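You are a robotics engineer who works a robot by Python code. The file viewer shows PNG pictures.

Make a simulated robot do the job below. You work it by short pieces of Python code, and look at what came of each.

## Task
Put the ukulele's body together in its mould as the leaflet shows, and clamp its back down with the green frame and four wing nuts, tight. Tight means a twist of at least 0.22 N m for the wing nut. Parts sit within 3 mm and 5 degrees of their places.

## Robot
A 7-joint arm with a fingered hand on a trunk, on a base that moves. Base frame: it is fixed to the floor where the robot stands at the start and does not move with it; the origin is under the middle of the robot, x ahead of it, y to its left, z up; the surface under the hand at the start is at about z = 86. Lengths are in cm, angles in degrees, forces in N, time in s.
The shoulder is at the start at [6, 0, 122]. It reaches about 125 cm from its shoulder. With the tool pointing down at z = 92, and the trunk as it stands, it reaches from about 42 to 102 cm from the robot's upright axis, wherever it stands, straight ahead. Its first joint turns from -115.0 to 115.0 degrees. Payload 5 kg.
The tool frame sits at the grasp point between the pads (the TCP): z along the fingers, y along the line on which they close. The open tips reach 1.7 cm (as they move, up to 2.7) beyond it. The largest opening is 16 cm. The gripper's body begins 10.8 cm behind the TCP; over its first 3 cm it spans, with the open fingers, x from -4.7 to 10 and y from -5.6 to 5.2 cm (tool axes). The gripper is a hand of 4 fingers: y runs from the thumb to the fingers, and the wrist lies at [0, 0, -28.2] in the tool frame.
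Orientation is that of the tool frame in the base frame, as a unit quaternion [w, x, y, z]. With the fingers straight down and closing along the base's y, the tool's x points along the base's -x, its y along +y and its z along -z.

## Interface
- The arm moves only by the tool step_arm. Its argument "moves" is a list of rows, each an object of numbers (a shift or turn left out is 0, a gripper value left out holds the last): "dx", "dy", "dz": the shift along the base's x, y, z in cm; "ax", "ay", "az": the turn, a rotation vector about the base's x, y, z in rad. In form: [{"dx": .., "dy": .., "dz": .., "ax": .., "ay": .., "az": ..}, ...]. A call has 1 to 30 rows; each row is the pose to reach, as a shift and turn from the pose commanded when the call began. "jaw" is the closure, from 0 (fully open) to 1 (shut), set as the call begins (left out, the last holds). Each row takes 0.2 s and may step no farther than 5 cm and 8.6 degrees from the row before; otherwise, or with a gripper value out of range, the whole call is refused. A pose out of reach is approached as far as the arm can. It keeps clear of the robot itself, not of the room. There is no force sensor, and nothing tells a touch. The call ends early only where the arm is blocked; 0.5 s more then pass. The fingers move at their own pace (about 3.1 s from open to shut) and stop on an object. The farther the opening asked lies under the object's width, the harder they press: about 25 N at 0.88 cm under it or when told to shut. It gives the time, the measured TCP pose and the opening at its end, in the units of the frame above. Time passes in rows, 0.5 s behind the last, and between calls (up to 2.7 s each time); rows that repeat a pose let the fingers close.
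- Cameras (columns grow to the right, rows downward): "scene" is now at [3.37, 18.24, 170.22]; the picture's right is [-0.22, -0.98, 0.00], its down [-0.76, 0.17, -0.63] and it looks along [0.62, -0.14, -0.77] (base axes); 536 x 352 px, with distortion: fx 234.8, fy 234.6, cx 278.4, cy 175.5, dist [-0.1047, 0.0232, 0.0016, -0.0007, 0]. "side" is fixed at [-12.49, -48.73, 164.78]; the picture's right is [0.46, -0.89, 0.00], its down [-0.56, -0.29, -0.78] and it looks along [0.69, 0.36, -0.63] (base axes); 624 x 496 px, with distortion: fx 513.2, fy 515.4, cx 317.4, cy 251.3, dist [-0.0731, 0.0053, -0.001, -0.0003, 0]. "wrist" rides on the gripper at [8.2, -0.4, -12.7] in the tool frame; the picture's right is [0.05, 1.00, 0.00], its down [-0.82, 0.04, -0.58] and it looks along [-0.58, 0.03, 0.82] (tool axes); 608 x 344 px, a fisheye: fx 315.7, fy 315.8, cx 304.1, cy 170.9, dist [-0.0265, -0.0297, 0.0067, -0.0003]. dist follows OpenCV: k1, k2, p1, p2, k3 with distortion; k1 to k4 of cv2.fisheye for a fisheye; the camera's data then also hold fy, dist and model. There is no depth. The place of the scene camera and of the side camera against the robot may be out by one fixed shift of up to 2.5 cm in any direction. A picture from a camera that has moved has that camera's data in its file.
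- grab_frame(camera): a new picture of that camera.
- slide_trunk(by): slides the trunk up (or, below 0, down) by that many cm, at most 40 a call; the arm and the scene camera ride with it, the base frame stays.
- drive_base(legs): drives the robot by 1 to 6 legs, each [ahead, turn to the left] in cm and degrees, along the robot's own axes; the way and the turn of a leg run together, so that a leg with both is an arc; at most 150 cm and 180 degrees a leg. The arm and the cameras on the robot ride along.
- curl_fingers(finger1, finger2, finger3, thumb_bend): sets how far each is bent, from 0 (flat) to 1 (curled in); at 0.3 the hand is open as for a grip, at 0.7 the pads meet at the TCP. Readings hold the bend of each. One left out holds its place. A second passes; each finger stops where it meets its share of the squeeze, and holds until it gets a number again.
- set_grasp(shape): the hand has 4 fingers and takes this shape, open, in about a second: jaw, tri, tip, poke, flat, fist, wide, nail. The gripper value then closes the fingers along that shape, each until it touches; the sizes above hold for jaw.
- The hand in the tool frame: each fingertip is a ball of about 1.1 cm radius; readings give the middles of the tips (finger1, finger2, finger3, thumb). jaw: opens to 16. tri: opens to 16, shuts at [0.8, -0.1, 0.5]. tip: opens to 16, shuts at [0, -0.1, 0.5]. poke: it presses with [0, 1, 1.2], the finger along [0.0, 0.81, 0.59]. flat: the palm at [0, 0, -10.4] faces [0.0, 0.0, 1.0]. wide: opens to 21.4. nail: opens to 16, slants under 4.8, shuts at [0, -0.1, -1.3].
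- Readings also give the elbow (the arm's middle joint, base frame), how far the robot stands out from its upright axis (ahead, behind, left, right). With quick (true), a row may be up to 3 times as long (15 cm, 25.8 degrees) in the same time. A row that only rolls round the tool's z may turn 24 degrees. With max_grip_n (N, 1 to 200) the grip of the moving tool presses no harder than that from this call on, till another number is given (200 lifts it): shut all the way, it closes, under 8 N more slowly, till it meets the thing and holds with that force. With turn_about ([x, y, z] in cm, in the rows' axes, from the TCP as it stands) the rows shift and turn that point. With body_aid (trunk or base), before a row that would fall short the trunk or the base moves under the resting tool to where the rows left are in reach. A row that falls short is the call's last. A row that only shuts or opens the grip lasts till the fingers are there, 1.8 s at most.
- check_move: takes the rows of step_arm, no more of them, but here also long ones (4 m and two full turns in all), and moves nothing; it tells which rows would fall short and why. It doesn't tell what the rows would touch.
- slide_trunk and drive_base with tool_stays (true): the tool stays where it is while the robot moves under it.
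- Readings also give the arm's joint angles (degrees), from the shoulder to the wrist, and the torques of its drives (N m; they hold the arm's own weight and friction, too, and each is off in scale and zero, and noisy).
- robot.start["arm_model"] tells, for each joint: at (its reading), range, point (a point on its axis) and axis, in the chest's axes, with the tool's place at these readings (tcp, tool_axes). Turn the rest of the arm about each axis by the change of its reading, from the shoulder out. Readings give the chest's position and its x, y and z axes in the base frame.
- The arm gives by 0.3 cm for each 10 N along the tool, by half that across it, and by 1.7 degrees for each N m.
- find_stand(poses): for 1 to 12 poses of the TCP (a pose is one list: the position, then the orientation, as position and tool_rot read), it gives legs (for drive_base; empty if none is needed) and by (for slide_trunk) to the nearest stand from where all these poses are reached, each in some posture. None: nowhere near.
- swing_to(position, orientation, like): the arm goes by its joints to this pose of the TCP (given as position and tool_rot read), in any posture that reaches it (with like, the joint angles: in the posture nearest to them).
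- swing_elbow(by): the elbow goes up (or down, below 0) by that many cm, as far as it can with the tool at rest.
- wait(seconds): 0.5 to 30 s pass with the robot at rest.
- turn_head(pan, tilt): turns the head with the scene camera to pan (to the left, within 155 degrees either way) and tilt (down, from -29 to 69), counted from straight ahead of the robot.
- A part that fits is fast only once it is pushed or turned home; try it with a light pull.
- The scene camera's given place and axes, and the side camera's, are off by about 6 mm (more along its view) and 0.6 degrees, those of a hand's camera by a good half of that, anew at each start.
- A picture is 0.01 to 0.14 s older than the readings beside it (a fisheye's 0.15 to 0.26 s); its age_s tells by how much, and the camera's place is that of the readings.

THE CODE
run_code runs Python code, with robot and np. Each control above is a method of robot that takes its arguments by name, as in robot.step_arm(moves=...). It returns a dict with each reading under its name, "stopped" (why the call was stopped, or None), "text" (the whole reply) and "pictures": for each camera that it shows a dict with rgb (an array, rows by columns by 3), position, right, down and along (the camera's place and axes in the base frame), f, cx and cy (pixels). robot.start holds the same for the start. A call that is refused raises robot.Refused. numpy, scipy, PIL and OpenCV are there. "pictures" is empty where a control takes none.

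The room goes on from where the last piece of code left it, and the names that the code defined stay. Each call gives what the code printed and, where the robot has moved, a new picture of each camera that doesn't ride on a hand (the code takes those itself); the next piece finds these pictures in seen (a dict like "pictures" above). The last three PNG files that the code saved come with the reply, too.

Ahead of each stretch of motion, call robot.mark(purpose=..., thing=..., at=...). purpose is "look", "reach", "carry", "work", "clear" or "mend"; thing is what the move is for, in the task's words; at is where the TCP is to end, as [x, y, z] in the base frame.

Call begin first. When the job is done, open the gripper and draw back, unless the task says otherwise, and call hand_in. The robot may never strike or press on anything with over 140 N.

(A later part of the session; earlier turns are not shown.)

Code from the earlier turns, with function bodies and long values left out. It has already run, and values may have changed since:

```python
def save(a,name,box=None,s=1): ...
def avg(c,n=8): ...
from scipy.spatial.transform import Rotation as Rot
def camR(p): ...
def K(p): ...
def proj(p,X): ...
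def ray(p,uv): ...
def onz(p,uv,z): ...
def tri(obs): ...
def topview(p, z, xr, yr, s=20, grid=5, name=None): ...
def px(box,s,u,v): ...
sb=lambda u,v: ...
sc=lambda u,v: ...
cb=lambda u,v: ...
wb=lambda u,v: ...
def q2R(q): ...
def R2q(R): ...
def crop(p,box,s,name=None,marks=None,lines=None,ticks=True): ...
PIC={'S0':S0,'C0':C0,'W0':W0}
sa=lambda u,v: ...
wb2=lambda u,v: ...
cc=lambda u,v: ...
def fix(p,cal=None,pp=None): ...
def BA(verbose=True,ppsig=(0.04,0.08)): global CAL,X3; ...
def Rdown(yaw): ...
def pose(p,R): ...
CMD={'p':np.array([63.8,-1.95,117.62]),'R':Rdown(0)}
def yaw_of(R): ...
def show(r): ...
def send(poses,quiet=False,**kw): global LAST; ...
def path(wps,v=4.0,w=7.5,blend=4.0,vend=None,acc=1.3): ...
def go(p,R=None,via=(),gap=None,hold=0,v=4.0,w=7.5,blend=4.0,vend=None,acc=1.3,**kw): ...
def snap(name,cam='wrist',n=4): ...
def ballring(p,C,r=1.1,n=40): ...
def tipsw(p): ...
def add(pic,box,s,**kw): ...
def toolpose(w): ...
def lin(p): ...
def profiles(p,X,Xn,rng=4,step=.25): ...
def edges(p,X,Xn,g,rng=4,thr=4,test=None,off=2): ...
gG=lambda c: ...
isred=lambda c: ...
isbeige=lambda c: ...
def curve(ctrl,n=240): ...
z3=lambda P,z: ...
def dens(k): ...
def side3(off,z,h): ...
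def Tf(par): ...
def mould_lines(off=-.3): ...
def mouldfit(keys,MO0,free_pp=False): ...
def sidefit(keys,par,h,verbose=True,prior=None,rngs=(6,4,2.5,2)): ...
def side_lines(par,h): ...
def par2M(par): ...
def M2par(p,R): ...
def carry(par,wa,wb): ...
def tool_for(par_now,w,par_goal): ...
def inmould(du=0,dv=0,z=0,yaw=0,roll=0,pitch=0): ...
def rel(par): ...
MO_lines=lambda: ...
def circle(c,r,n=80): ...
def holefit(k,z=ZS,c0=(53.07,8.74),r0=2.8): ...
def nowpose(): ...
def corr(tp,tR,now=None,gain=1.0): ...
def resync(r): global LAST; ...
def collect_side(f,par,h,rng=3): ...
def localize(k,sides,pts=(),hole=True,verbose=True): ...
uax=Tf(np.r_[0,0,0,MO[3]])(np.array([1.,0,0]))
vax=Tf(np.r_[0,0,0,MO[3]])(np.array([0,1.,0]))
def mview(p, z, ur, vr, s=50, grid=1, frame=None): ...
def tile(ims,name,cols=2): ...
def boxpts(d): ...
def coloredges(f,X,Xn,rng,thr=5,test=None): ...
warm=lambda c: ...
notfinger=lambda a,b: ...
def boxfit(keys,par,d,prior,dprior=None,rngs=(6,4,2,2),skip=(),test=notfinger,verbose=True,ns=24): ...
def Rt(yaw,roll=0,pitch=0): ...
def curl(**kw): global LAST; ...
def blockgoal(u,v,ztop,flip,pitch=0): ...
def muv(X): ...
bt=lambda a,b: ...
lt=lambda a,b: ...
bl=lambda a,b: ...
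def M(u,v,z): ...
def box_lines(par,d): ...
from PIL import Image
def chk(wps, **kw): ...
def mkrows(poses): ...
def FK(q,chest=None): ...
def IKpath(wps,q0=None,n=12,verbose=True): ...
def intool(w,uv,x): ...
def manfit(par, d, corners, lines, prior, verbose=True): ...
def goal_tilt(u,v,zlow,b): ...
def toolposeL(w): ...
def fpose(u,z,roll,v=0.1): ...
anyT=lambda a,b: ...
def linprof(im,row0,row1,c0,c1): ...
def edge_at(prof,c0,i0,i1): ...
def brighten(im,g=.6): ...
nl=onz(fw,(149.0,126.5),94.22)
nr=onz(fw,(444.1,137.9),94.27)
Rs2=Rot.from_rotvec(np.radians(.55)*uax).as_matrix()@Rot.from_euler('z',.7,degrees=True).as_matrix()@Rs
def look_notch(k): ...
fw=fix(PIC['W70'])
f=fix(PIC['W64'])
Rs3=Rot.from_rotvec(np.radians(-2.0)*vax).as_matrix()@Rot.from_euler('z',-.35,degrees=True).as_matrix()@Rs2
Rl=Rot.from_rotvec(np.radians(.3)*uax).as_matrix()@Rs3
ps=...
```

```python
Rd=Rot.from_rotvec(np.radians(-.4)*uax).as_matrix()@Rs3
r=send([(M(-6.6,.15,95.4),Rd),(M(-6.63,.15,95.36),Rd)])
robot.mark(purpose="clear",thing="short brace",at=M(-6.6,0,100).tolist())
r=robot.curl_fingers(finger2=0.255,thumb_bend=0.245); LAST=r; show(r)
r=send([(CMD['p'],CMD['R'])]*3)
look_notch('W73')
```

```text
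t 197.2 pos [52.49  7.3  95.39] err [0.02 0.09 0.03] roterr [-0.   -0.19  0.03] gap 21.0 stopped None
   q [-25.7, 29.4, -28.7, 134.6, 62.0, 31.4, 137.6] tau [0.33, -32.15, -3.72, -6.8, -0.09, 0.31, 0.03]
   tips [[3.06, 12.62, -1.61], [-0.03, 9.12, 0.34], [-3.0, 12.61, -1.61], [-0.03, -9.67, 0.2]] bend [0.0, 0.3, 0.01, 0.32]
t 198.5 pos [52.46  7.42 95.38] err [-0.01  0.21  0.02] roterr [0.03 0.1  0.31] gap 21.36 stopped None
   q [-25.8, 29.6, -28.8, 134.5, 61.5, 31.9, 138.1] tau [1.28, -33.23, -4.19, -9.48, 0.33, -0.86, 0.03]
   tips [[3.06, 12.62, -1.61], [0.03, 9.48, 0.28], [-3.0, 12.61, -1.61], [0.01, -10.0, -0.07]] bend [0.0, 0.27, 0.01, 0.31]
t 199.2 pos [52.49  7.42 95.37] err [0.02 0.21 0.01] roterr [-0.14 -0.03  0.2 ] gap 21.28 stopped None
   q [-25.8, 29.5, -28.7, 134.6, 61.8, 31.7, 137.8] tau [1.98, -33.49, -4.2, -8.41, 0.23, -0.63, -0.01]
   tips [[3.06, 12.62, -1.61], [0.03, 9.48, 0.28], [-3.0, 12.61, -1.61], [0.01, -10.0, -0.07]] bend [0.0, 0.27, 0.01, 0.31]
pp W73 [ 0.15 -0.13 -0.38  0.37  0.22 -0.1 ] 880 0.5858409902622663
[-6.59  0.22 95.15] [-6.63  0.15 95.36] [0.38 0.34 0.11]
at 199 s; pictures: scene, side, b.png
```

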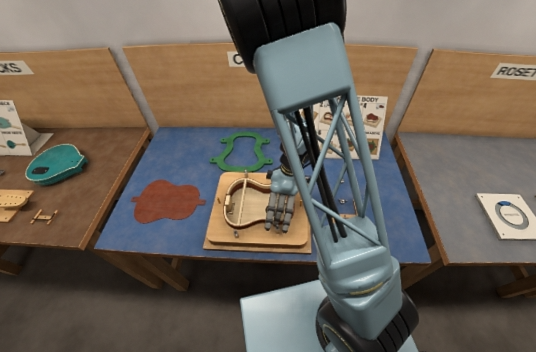

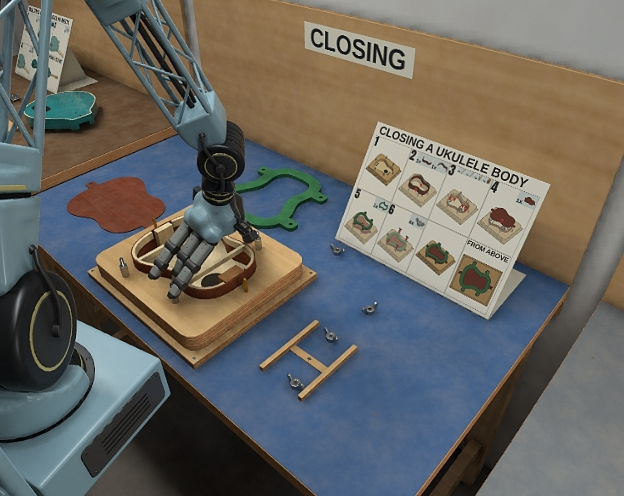

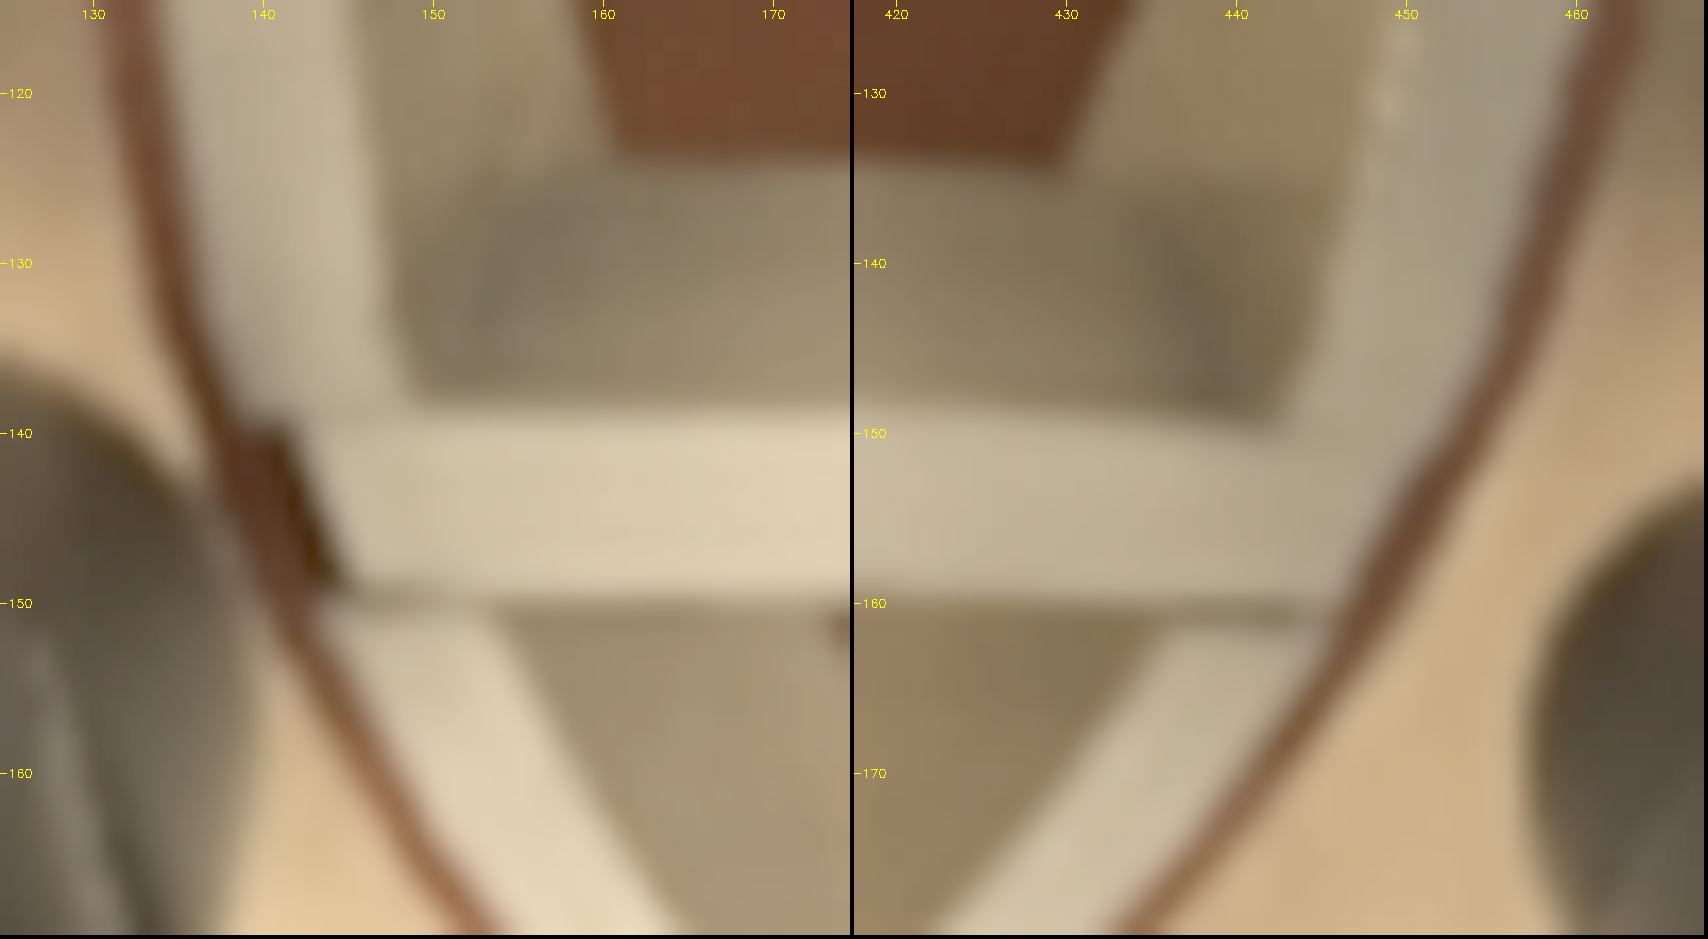

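```python
fs=fix(PIC['S64']); snap('C74','scene'); fc=fix(PIC['C74'])
a=mview(fs,86.28,(20,62),(-18,12),25,grid=2); b=mview(fc,86.28,(20,62),(-18,12),25,grid=2)
tile([a,b],'a.png')
Image.fromarray(mview(fix(PIC['W53']),86.28,(20,36),(-14,8),50,grid=1)).save('b.png')
print([ (k,muv(np.array(v)).round(2)) for k,v in X3.items()])
```

```text
[('stud_far_L', array([  6.99, -13.93,  96.53])), ('stud_far_R', array([ -7.43, -11.45,  96.54])), ('stud_near_L', array([ 7.11, 13.92, 96.53])), ('stud_near_R', array([-7.56, 11.42, 96.53])), ('pinL', array([16.06,  0.07, 95.34])), ('pinR', array([-16.02,  -0.02,  95.35])), ('frameholeNR', array([ -1.76, -27.6 ,  87.24])), ('frameholeFR', array([  0.81, -42.16,  87.24])), ('frameholeFL', array([ 23.52, -41.67,  87.24])), ('frameholeNL', array([ 26.18, -27.44,  87.24])), ('hole', array([-4.93, -0.02, 87.71])), ('screwFR', array([-19.03, -16.53,  87.89])), ('nut0', array([-17.54, -27.44,  87.22])), ('nut1', array([-35.47, -17.14,  87.01])), ('nut2', array([-34.2 ,  -5.84,  86.95])), ('nut3', array([-36.7 ,   6.97,  86.98])), ('backhole_tail', array([56.93, -3.39, 86.62])), ('backhole_neck', array([25.37, -3.42, 86.32])), ('pinL_base', array([16.07,  0.08, 91.81])), ('leaf_BL', array([-13.68, -31.39,  86.49])), ('leaf_BR', array([-55.7 , -31.56,  86.47])), ('leaf_TL', array([-13.53, -46.28, 112.5 ])), ('sideR_corner', array([-43.78, -17.61,  86.04])), ('screwNR', array([-18.96,  16.43,  87.74])), ('sideL_top', array([ 49.96, -22.59,  92.53])), ('sideL_bot', array([ 50.15, -22.72,  86.04])), ('nb_t1', array([-27.84, -18.37,  91.73])), ('nb_t2', array([-23.23, -18.16,  92.36])), ('nb_t3', array([-23.38, -20.94,  92.51])), ('nb_t4', array([-28.35, -20.9 ,  92.43])), ('nb_b1', array([-28.18, -18.09,  86.04])), ('nb_b2', array([-23.46, -18.17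,  86.06])), ('lbrace_far', array([-22.92, -15.27,  87.06])), ('Hr_far', array([-39.48,  -7.1 ,  87.18])), ('Hl_far', array([-29.44,  -7.09,  86.97])), ('sideR_top', array([-43.64, -17.72,  92.56])), ('sideR_lin', array([-46.54, -17.62,  92.54])), ('sideR_notchT', array([-55.8 , -14.15,  92.68])), ('pinR_base', array([-16.04,  -0.01,  91.79])), ('sideR_notchN', array([-57.42,  -0.98,  92.44])), ('spot2', array([-51.45,   2.18,  86.04])), ('Hscrew', array([-34.45,   0.81,  86.19])), ('lbrace_near', array([-22.81,   6.39,  86.97])), ('Hr_near', array([-39.42,   8.78,  87.02])), ('Hl_near', array([-29.43,   8.81,  87.03]))]
at 199 s; pictures: a.png, b.png
```

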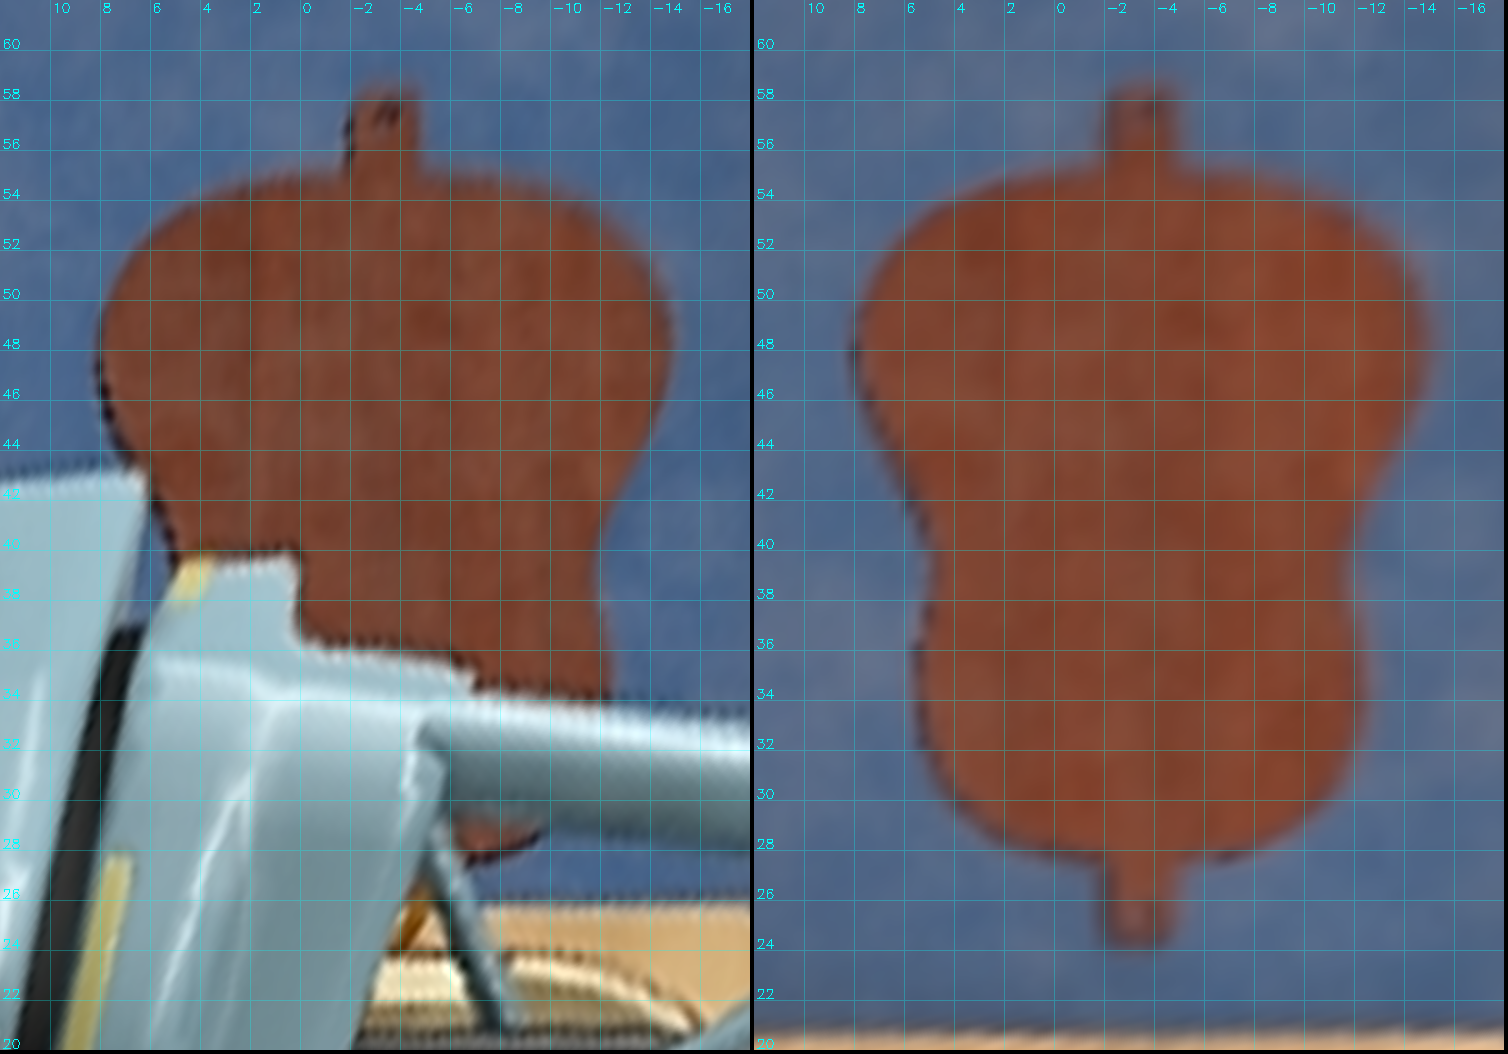

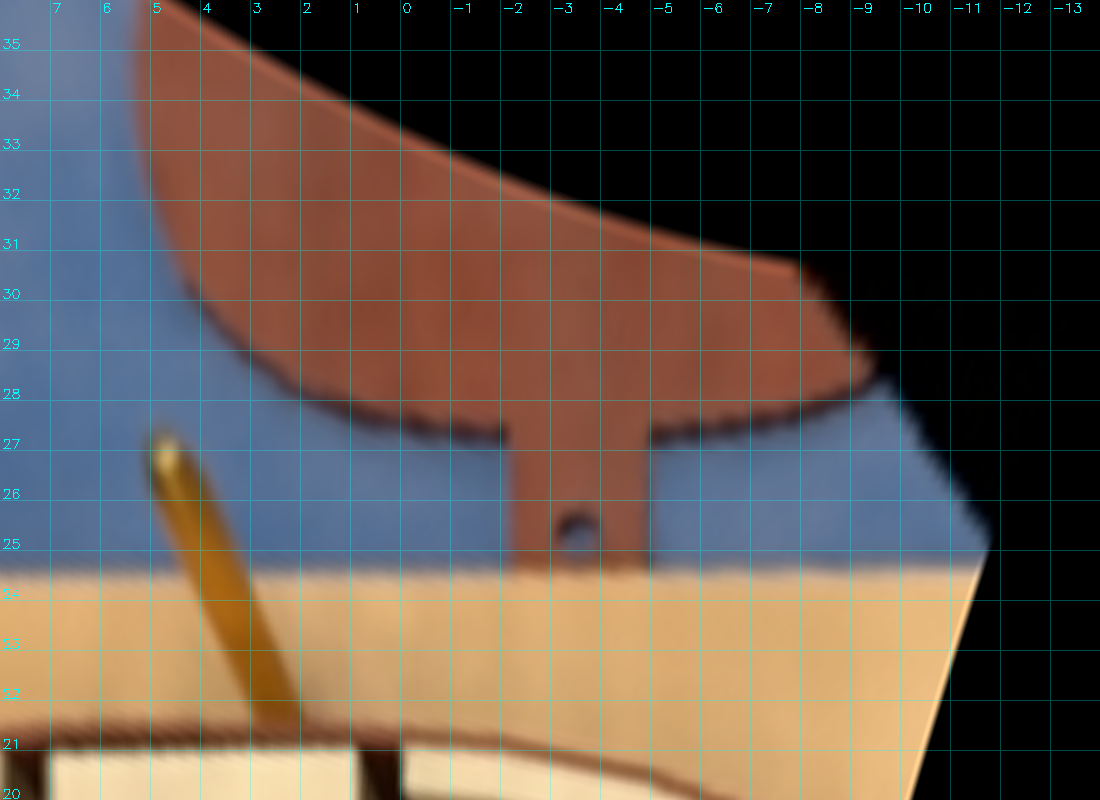

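```python
Y3=-104.95; Rb=Rt(Y3,0,0)
wps=[(M(-6.3,0.3,100.5),None),(M(12,-2,102),Rt(-190)),(M(26,-3.5,100),Rb),(M(26,-3.5,86),Rb),(M(26,-3.5,99),Rb),(M(-15.4,0,99),Rb),(M(-15.4,0,94),Rb)]
r=chk(wps); _=IKpath(wps)
r=go(M(-5.5,0.3,101),Rt(-278,0,-9),via=[(CMD['p']+[0,0,3]+.1*vax,None)],v=3,blend=1)
robot.mark(purpose="reach",thing="back (by its neck tab)",at=M(25.9,-3.5,85.8).tolist())
r=robot.set_grasp(shape='nail'); LAST=r
r=go(M(25.9,-3.55,90),Rb,via=[(M(18,-2.5,101),Rt(-150)),(M(25.9,-3.55,97),Rb)],gap=4.0,w=8.2,blend=3,vend=.8,hold=2)
snap('W75'); snap('S75','side'); w=PIC['W75']; fw=fix(w)
crop(fw,(0,0,608,344),2.6,'a.png')
Image.fromarray(mview(fw,86.28,(22,34),(-11,4),80,grid=1)).save('b.png')
print(muv(toolpose(w)[0]))
```

```text
11 every row is in reach
fingertips at the last pose, as now bent (base frame): [[63.3, -1.6, 95.6], [59.5, -3.7, 93.7], [61.8, -7.4, 95.6], [40.7, 1.3, 94.0]]
[-31.  24. -34. 134.  52.  35. 148.] elbow [ 27.  10. 166.]
[-43.  30. -22. 115.  18.  39. 109.] elbow [ 28.  18. 163.]
[-33.  39.  -0.  98.   0.  44.  48.] elbow [ 35.  19. 159.]
[-33.  50.  -0.  97.   0.  32.  48.] elbow [ 41.  22. 151.]
[-33.  39.  -0.  98.   0.  43.  48.] elbow [ 35.  19. 158.]
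[  1.  20.  -1. 135.   1.  24.  13.] elbow [ 28.  -0. 167.]
[  1.  27.  -1. 136.   1.  17.  12.] elbow [ 32.  -1. 165.]
t 200.5 pos [ 52.75   8.46 101.03] err [0.13 0.12 0.03] roterr [ 0.02 -0.08 -0.3 ] gap 21.46 stopped None
   q [-37.3, 23.8, -37.0, 132.6, 44.0, 34.1, 153.1] tau [0.28, -28.65, -3.96, -9.65, 0.07, 0.17, -0.04]
   tips [[3.06, 12.62, -1.61], [-0.01, 9.65, 0.35], [-3.0, 12.61, -1.61], [0.02, -10.08, 0.05]] bend [0.0, 0.25, 0.01, 0.28]
t 207.3 pos [64.66 37.64 90.02] err [ 0.22 -0.04  0.02] roterr [0.02 0.16 0.16] gap 3.94 stopped None
   q [-32.6, 46.7, 0.0, 97.8, 0.2, 35.4, 47.5] tau [-0.12, -51.68, 1.11, -11.36, 0.07, -0.3, 0.15]
   tips [[2.95, 12.39, -1.35], [-0.01, 2.93, -1.26], [-2.99, 12.3, -1.3], [0.03, -3.36, -1.34]] bend [0.02, 0.65, 0.02, 0.5]
[25.76 -3.42 90.08]
at 207 s; pictures: scene, side, a.png, b.png
```

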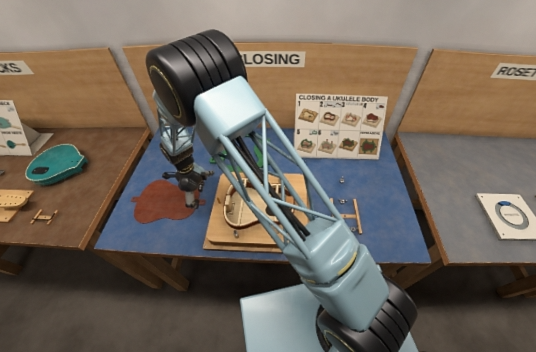

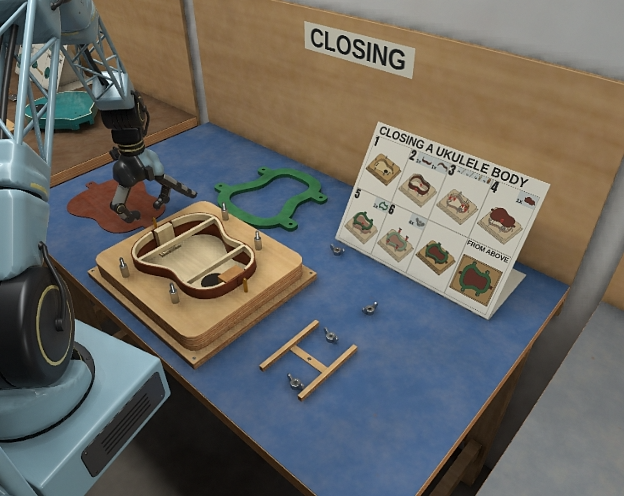

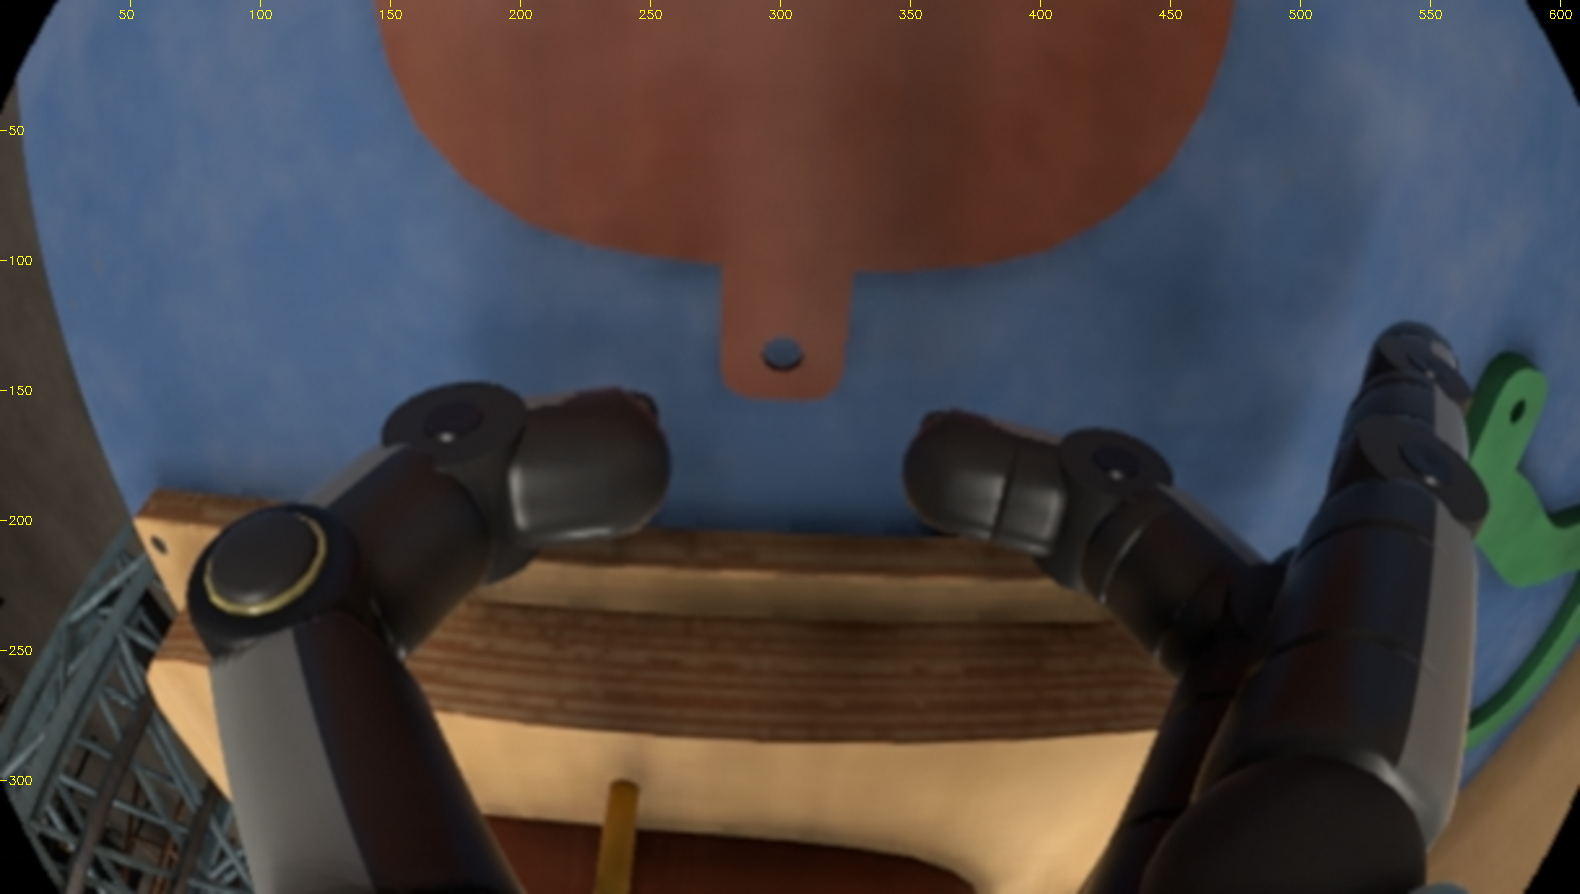

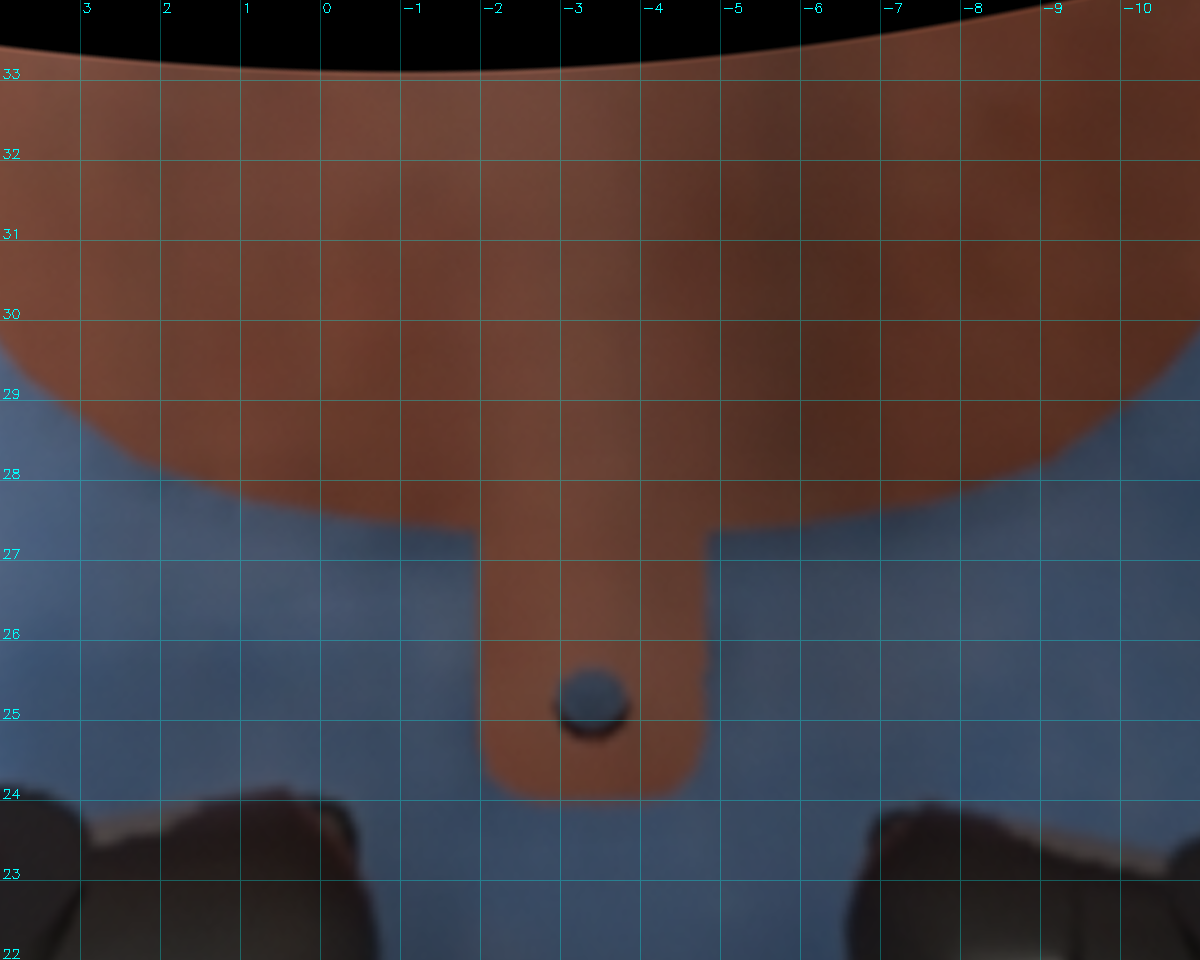

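```python
r=go(M(26.25,-3.6,85.7),None,v=2,vend=.3,hold=2)
print(muv(FK(LAST['joint angles'])[0]))
snap('W76'); w=PIC['W76']; fw=fix(w); crop(fw,(200,110,410,240),8,'a.png'); print(muv(toolpose(w)[0]))
```

```text
t 209.0 pos [64.69 38.09 85.78] err [0.11 0.08 0.08] roterr [0.02 0.16 0.16] gap 4.03 stopped None
   q [-32.8, 50.6, -0.1, 96.7, 0.4, 32.7, 47.5] tau [-0.33, -48.65, 1.95, -10.36, 0.07, -0.29, 0.1]
   tips [[2.95, 12.39, -1.35], [-0.01, 2.93, -1.26], [-2.99, 12.3, -1.3], [0.03, -3.36, -1.34]] bend [0.02, 0.65, 0.02, 0.5]
[26.36 -3.67 85.91]
[26.23 -3.46 85.84]
at 209 s; pictures: scene, side, a.png
```

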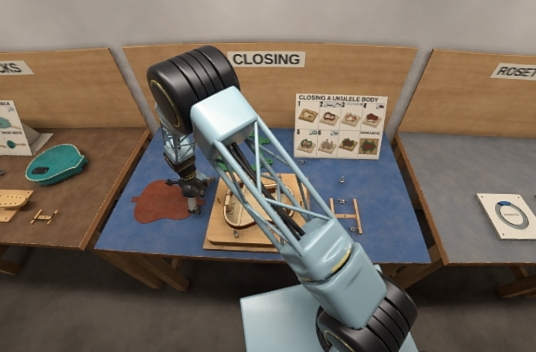

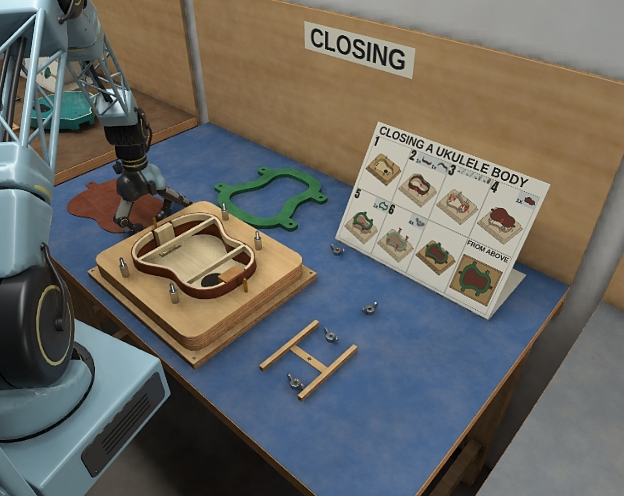

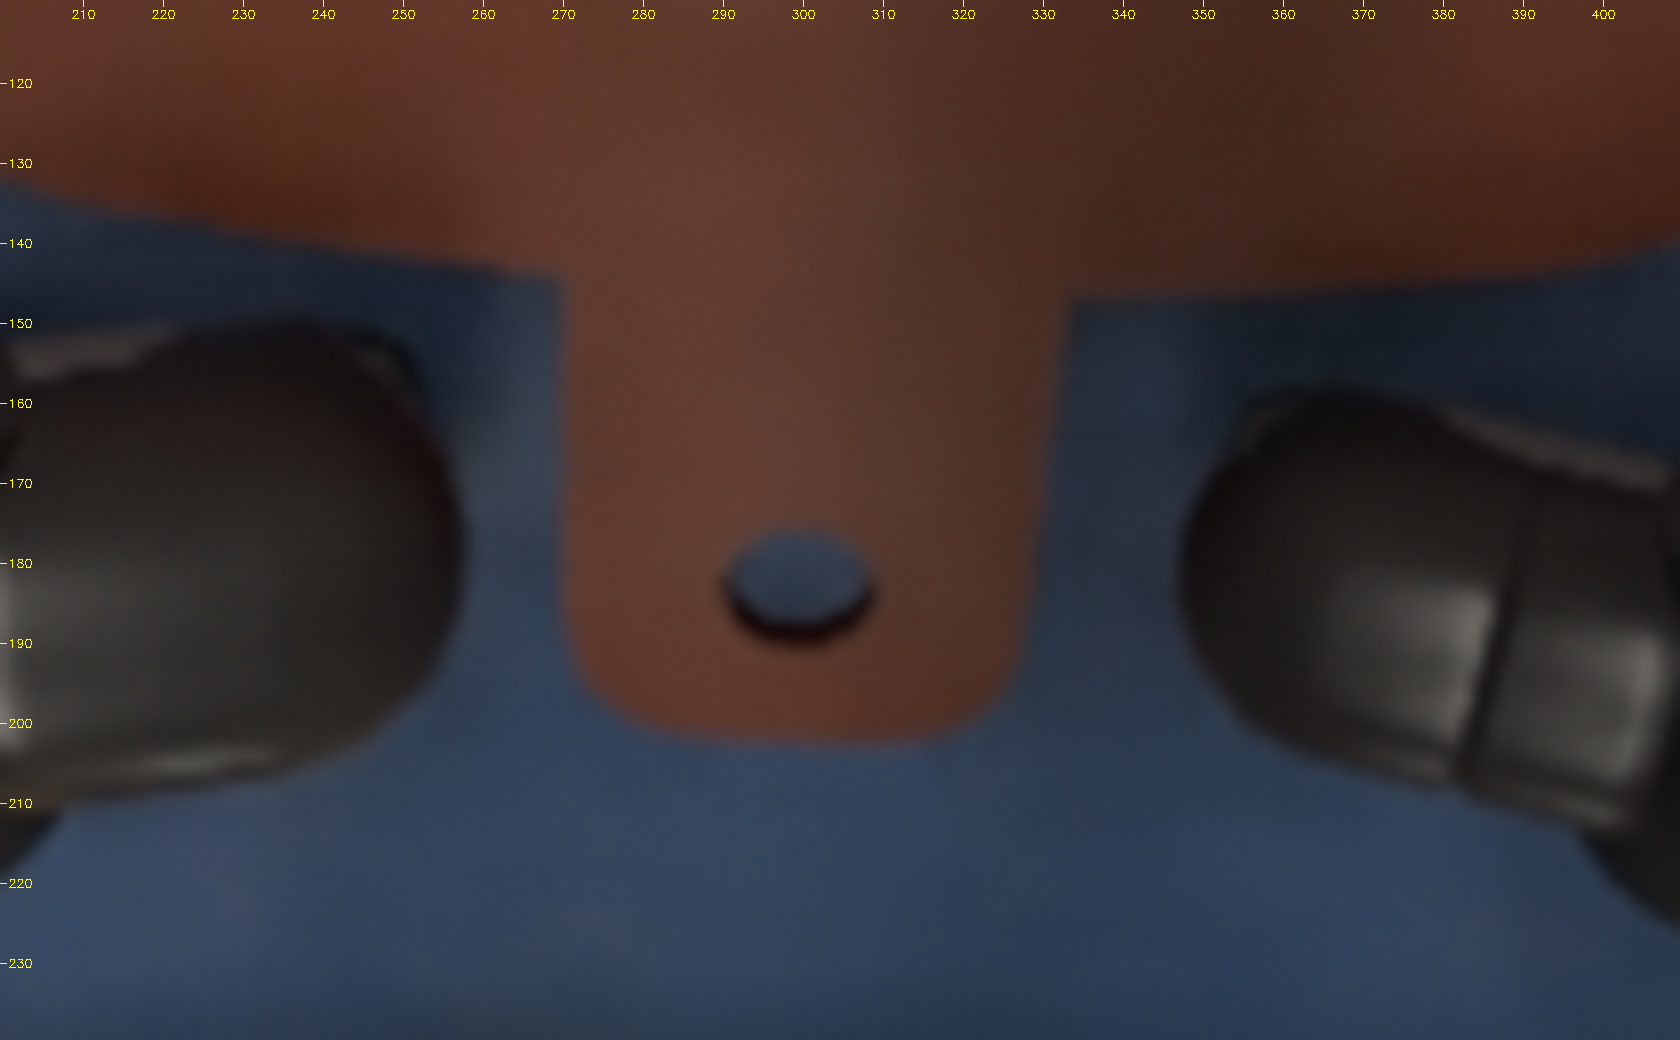

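```python
r=send([(M(26.25,-3.5,85.65),CMD['R'])]*8,jaw=1.0,max_grip_n=10)
print(muv(FK(LAST['joint angles'])[0]))
snap('W77'); w=PIC['W77']; fw=fix(w); Image.fromarray(brighten(crop(fw,(200,110,410,240),8),.7)).save('a.png'); print(muv(toolpose(w)[0]))
```

```text
t 211.1 pos [64.72 38.06 85.83] err [0.24 0.03 0.18] roterr [-0.13 -0.96  0.16] gap 1.95 stopped None
   q [-33.5, 50.4, -0.7, 97.1, 0.0, 31.8, 48.1] tau [-0.43, -46.51, 1.74, -6.67, 0.48, 0.56, 0.22]
   tips [[3.0, 11.67, -0.96], [-0.01, 1.92, -1.16], [-2.95, 11.65, -0.77], [0.02, -2.49, -1.38]] bend [0.08, 0.71, 0.07, 0.54]
[26.43 -3.76 85.96]
[26.36 -3.66 85.92]
at 211 s; pictures: scene, side, a.png
```

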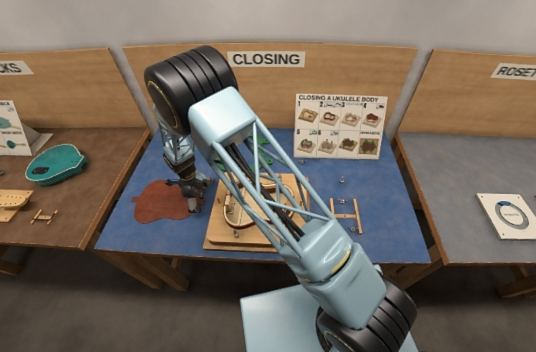

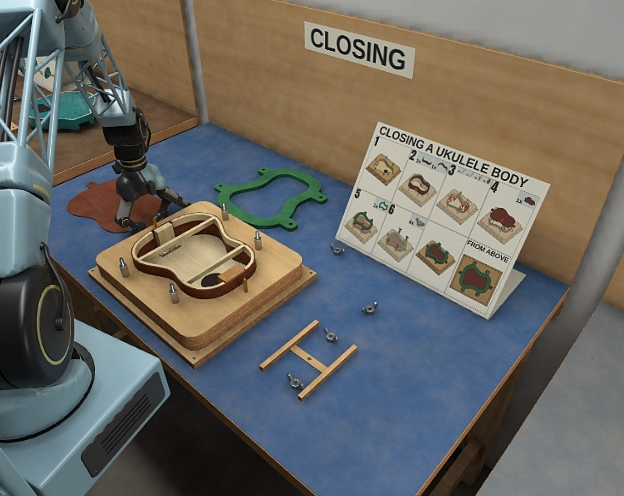

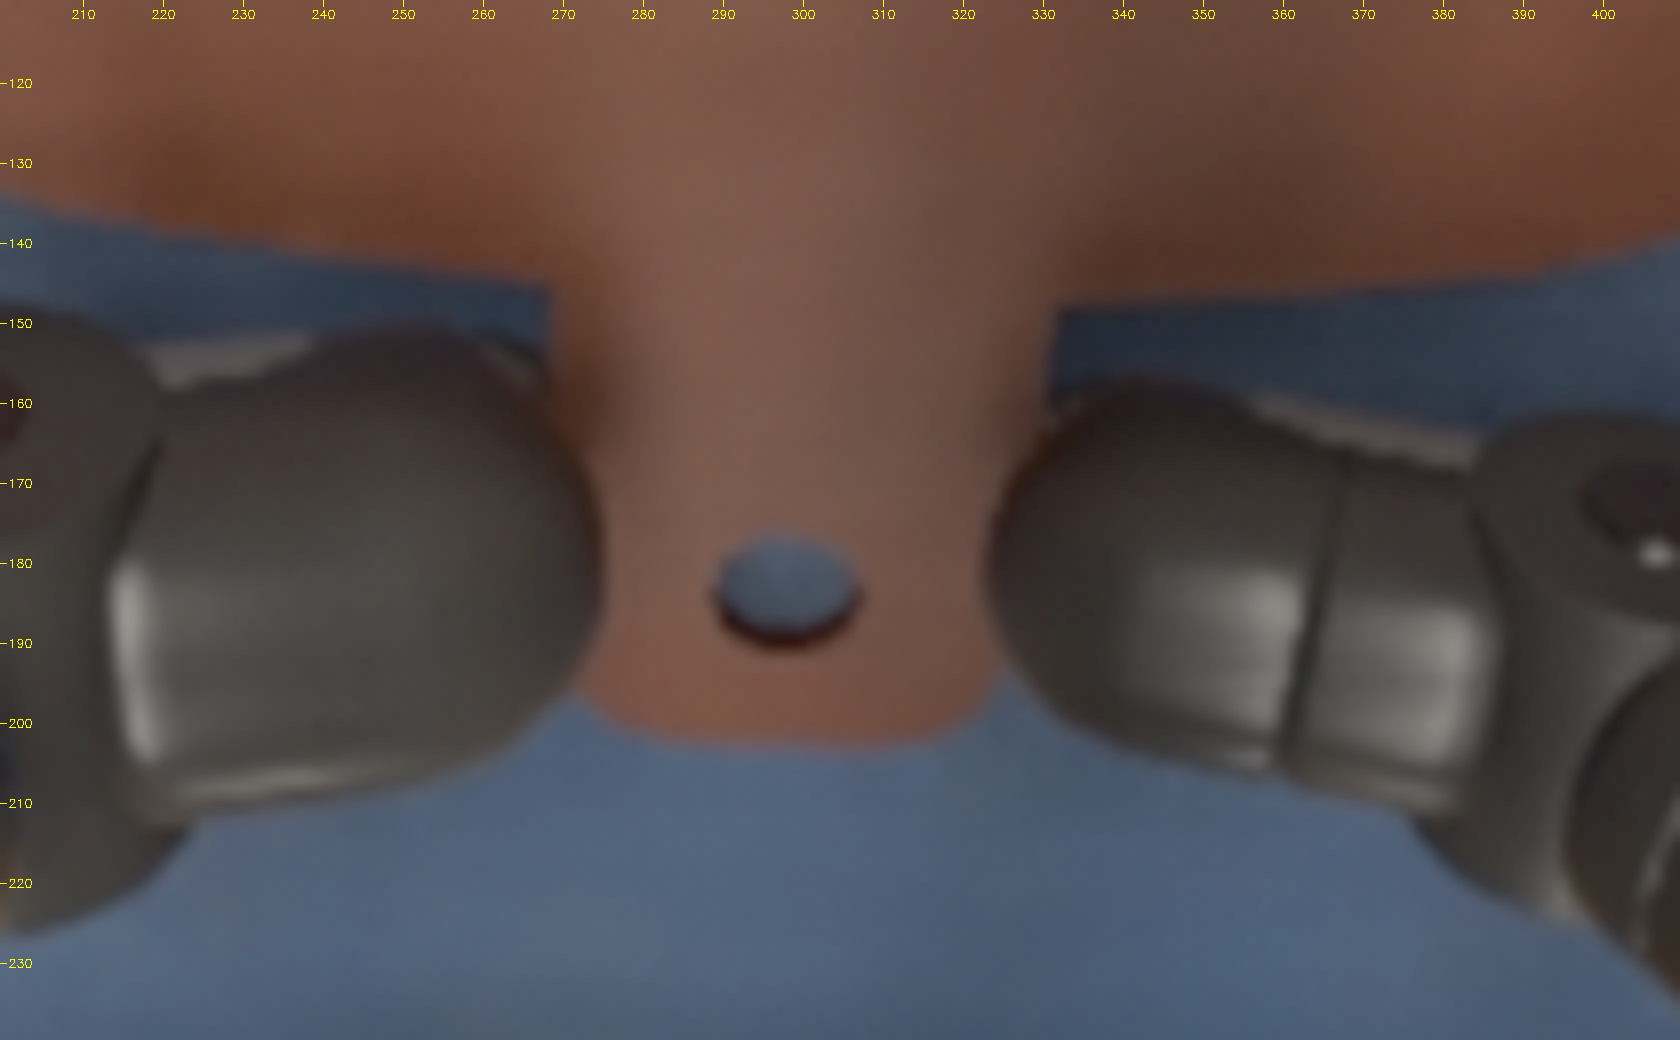

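```python
robot.mark(purpose="carry",thing="back",at=M(-15,0,94.1).tolist())
p0=CMD['p'].copy()
r=send([(p0+[0,0,z],CMD['R']) for z in(.05,.1,.2,.3,.6,1.1,1.7,2.3,2.7,2.8,2.8,2.8)],max_grip_n=25)
snap('W78'); snap('S78','side'); snap('C78','scene'); w=PIC['W78']; fw=fix(w); Image.fromarray(brighten(crop(fw,(120,0,490,240),5),.7)).save('a.png'); print(muv(toolpose(w)[0]))
tile([crop(fix(PIC['S76' if 'S76' in PIC else 'S75']),(55,165,185,245),7),crop(fix(PIC['S78']),(55,165,185,245),7),crop(fix(PIC['C74']),(120,165,220,230),9),crop(fix(PIC['C78']),(120,165,220,230),9)],'b.png')
```

```text
t 213.8 pos [64.58 38.01 88.44] err [ 0.1  -0.02 -0.01] roterr [0.02 0.16 0.16] gap 1.58 stopped None
   q [-33.0, 48.2, -0.2, 97.3, 0.4, 34.6, 47.7] tau [0.02, -51.9, 1.1, -12.16, 0.03, -0.29, 0.09]
   tips [[2.99, 9.49, 0.51], [0.03, 1.85, -1.06], [-2.95, 9.91, 0.26], [0.04, -2.38, -1.25]] bend [0.26, 0.71, 0.24, 0.55]
[26.1  -3.37 88.61]
at 214 s; pictures: scene, side, a.png, b.png
```

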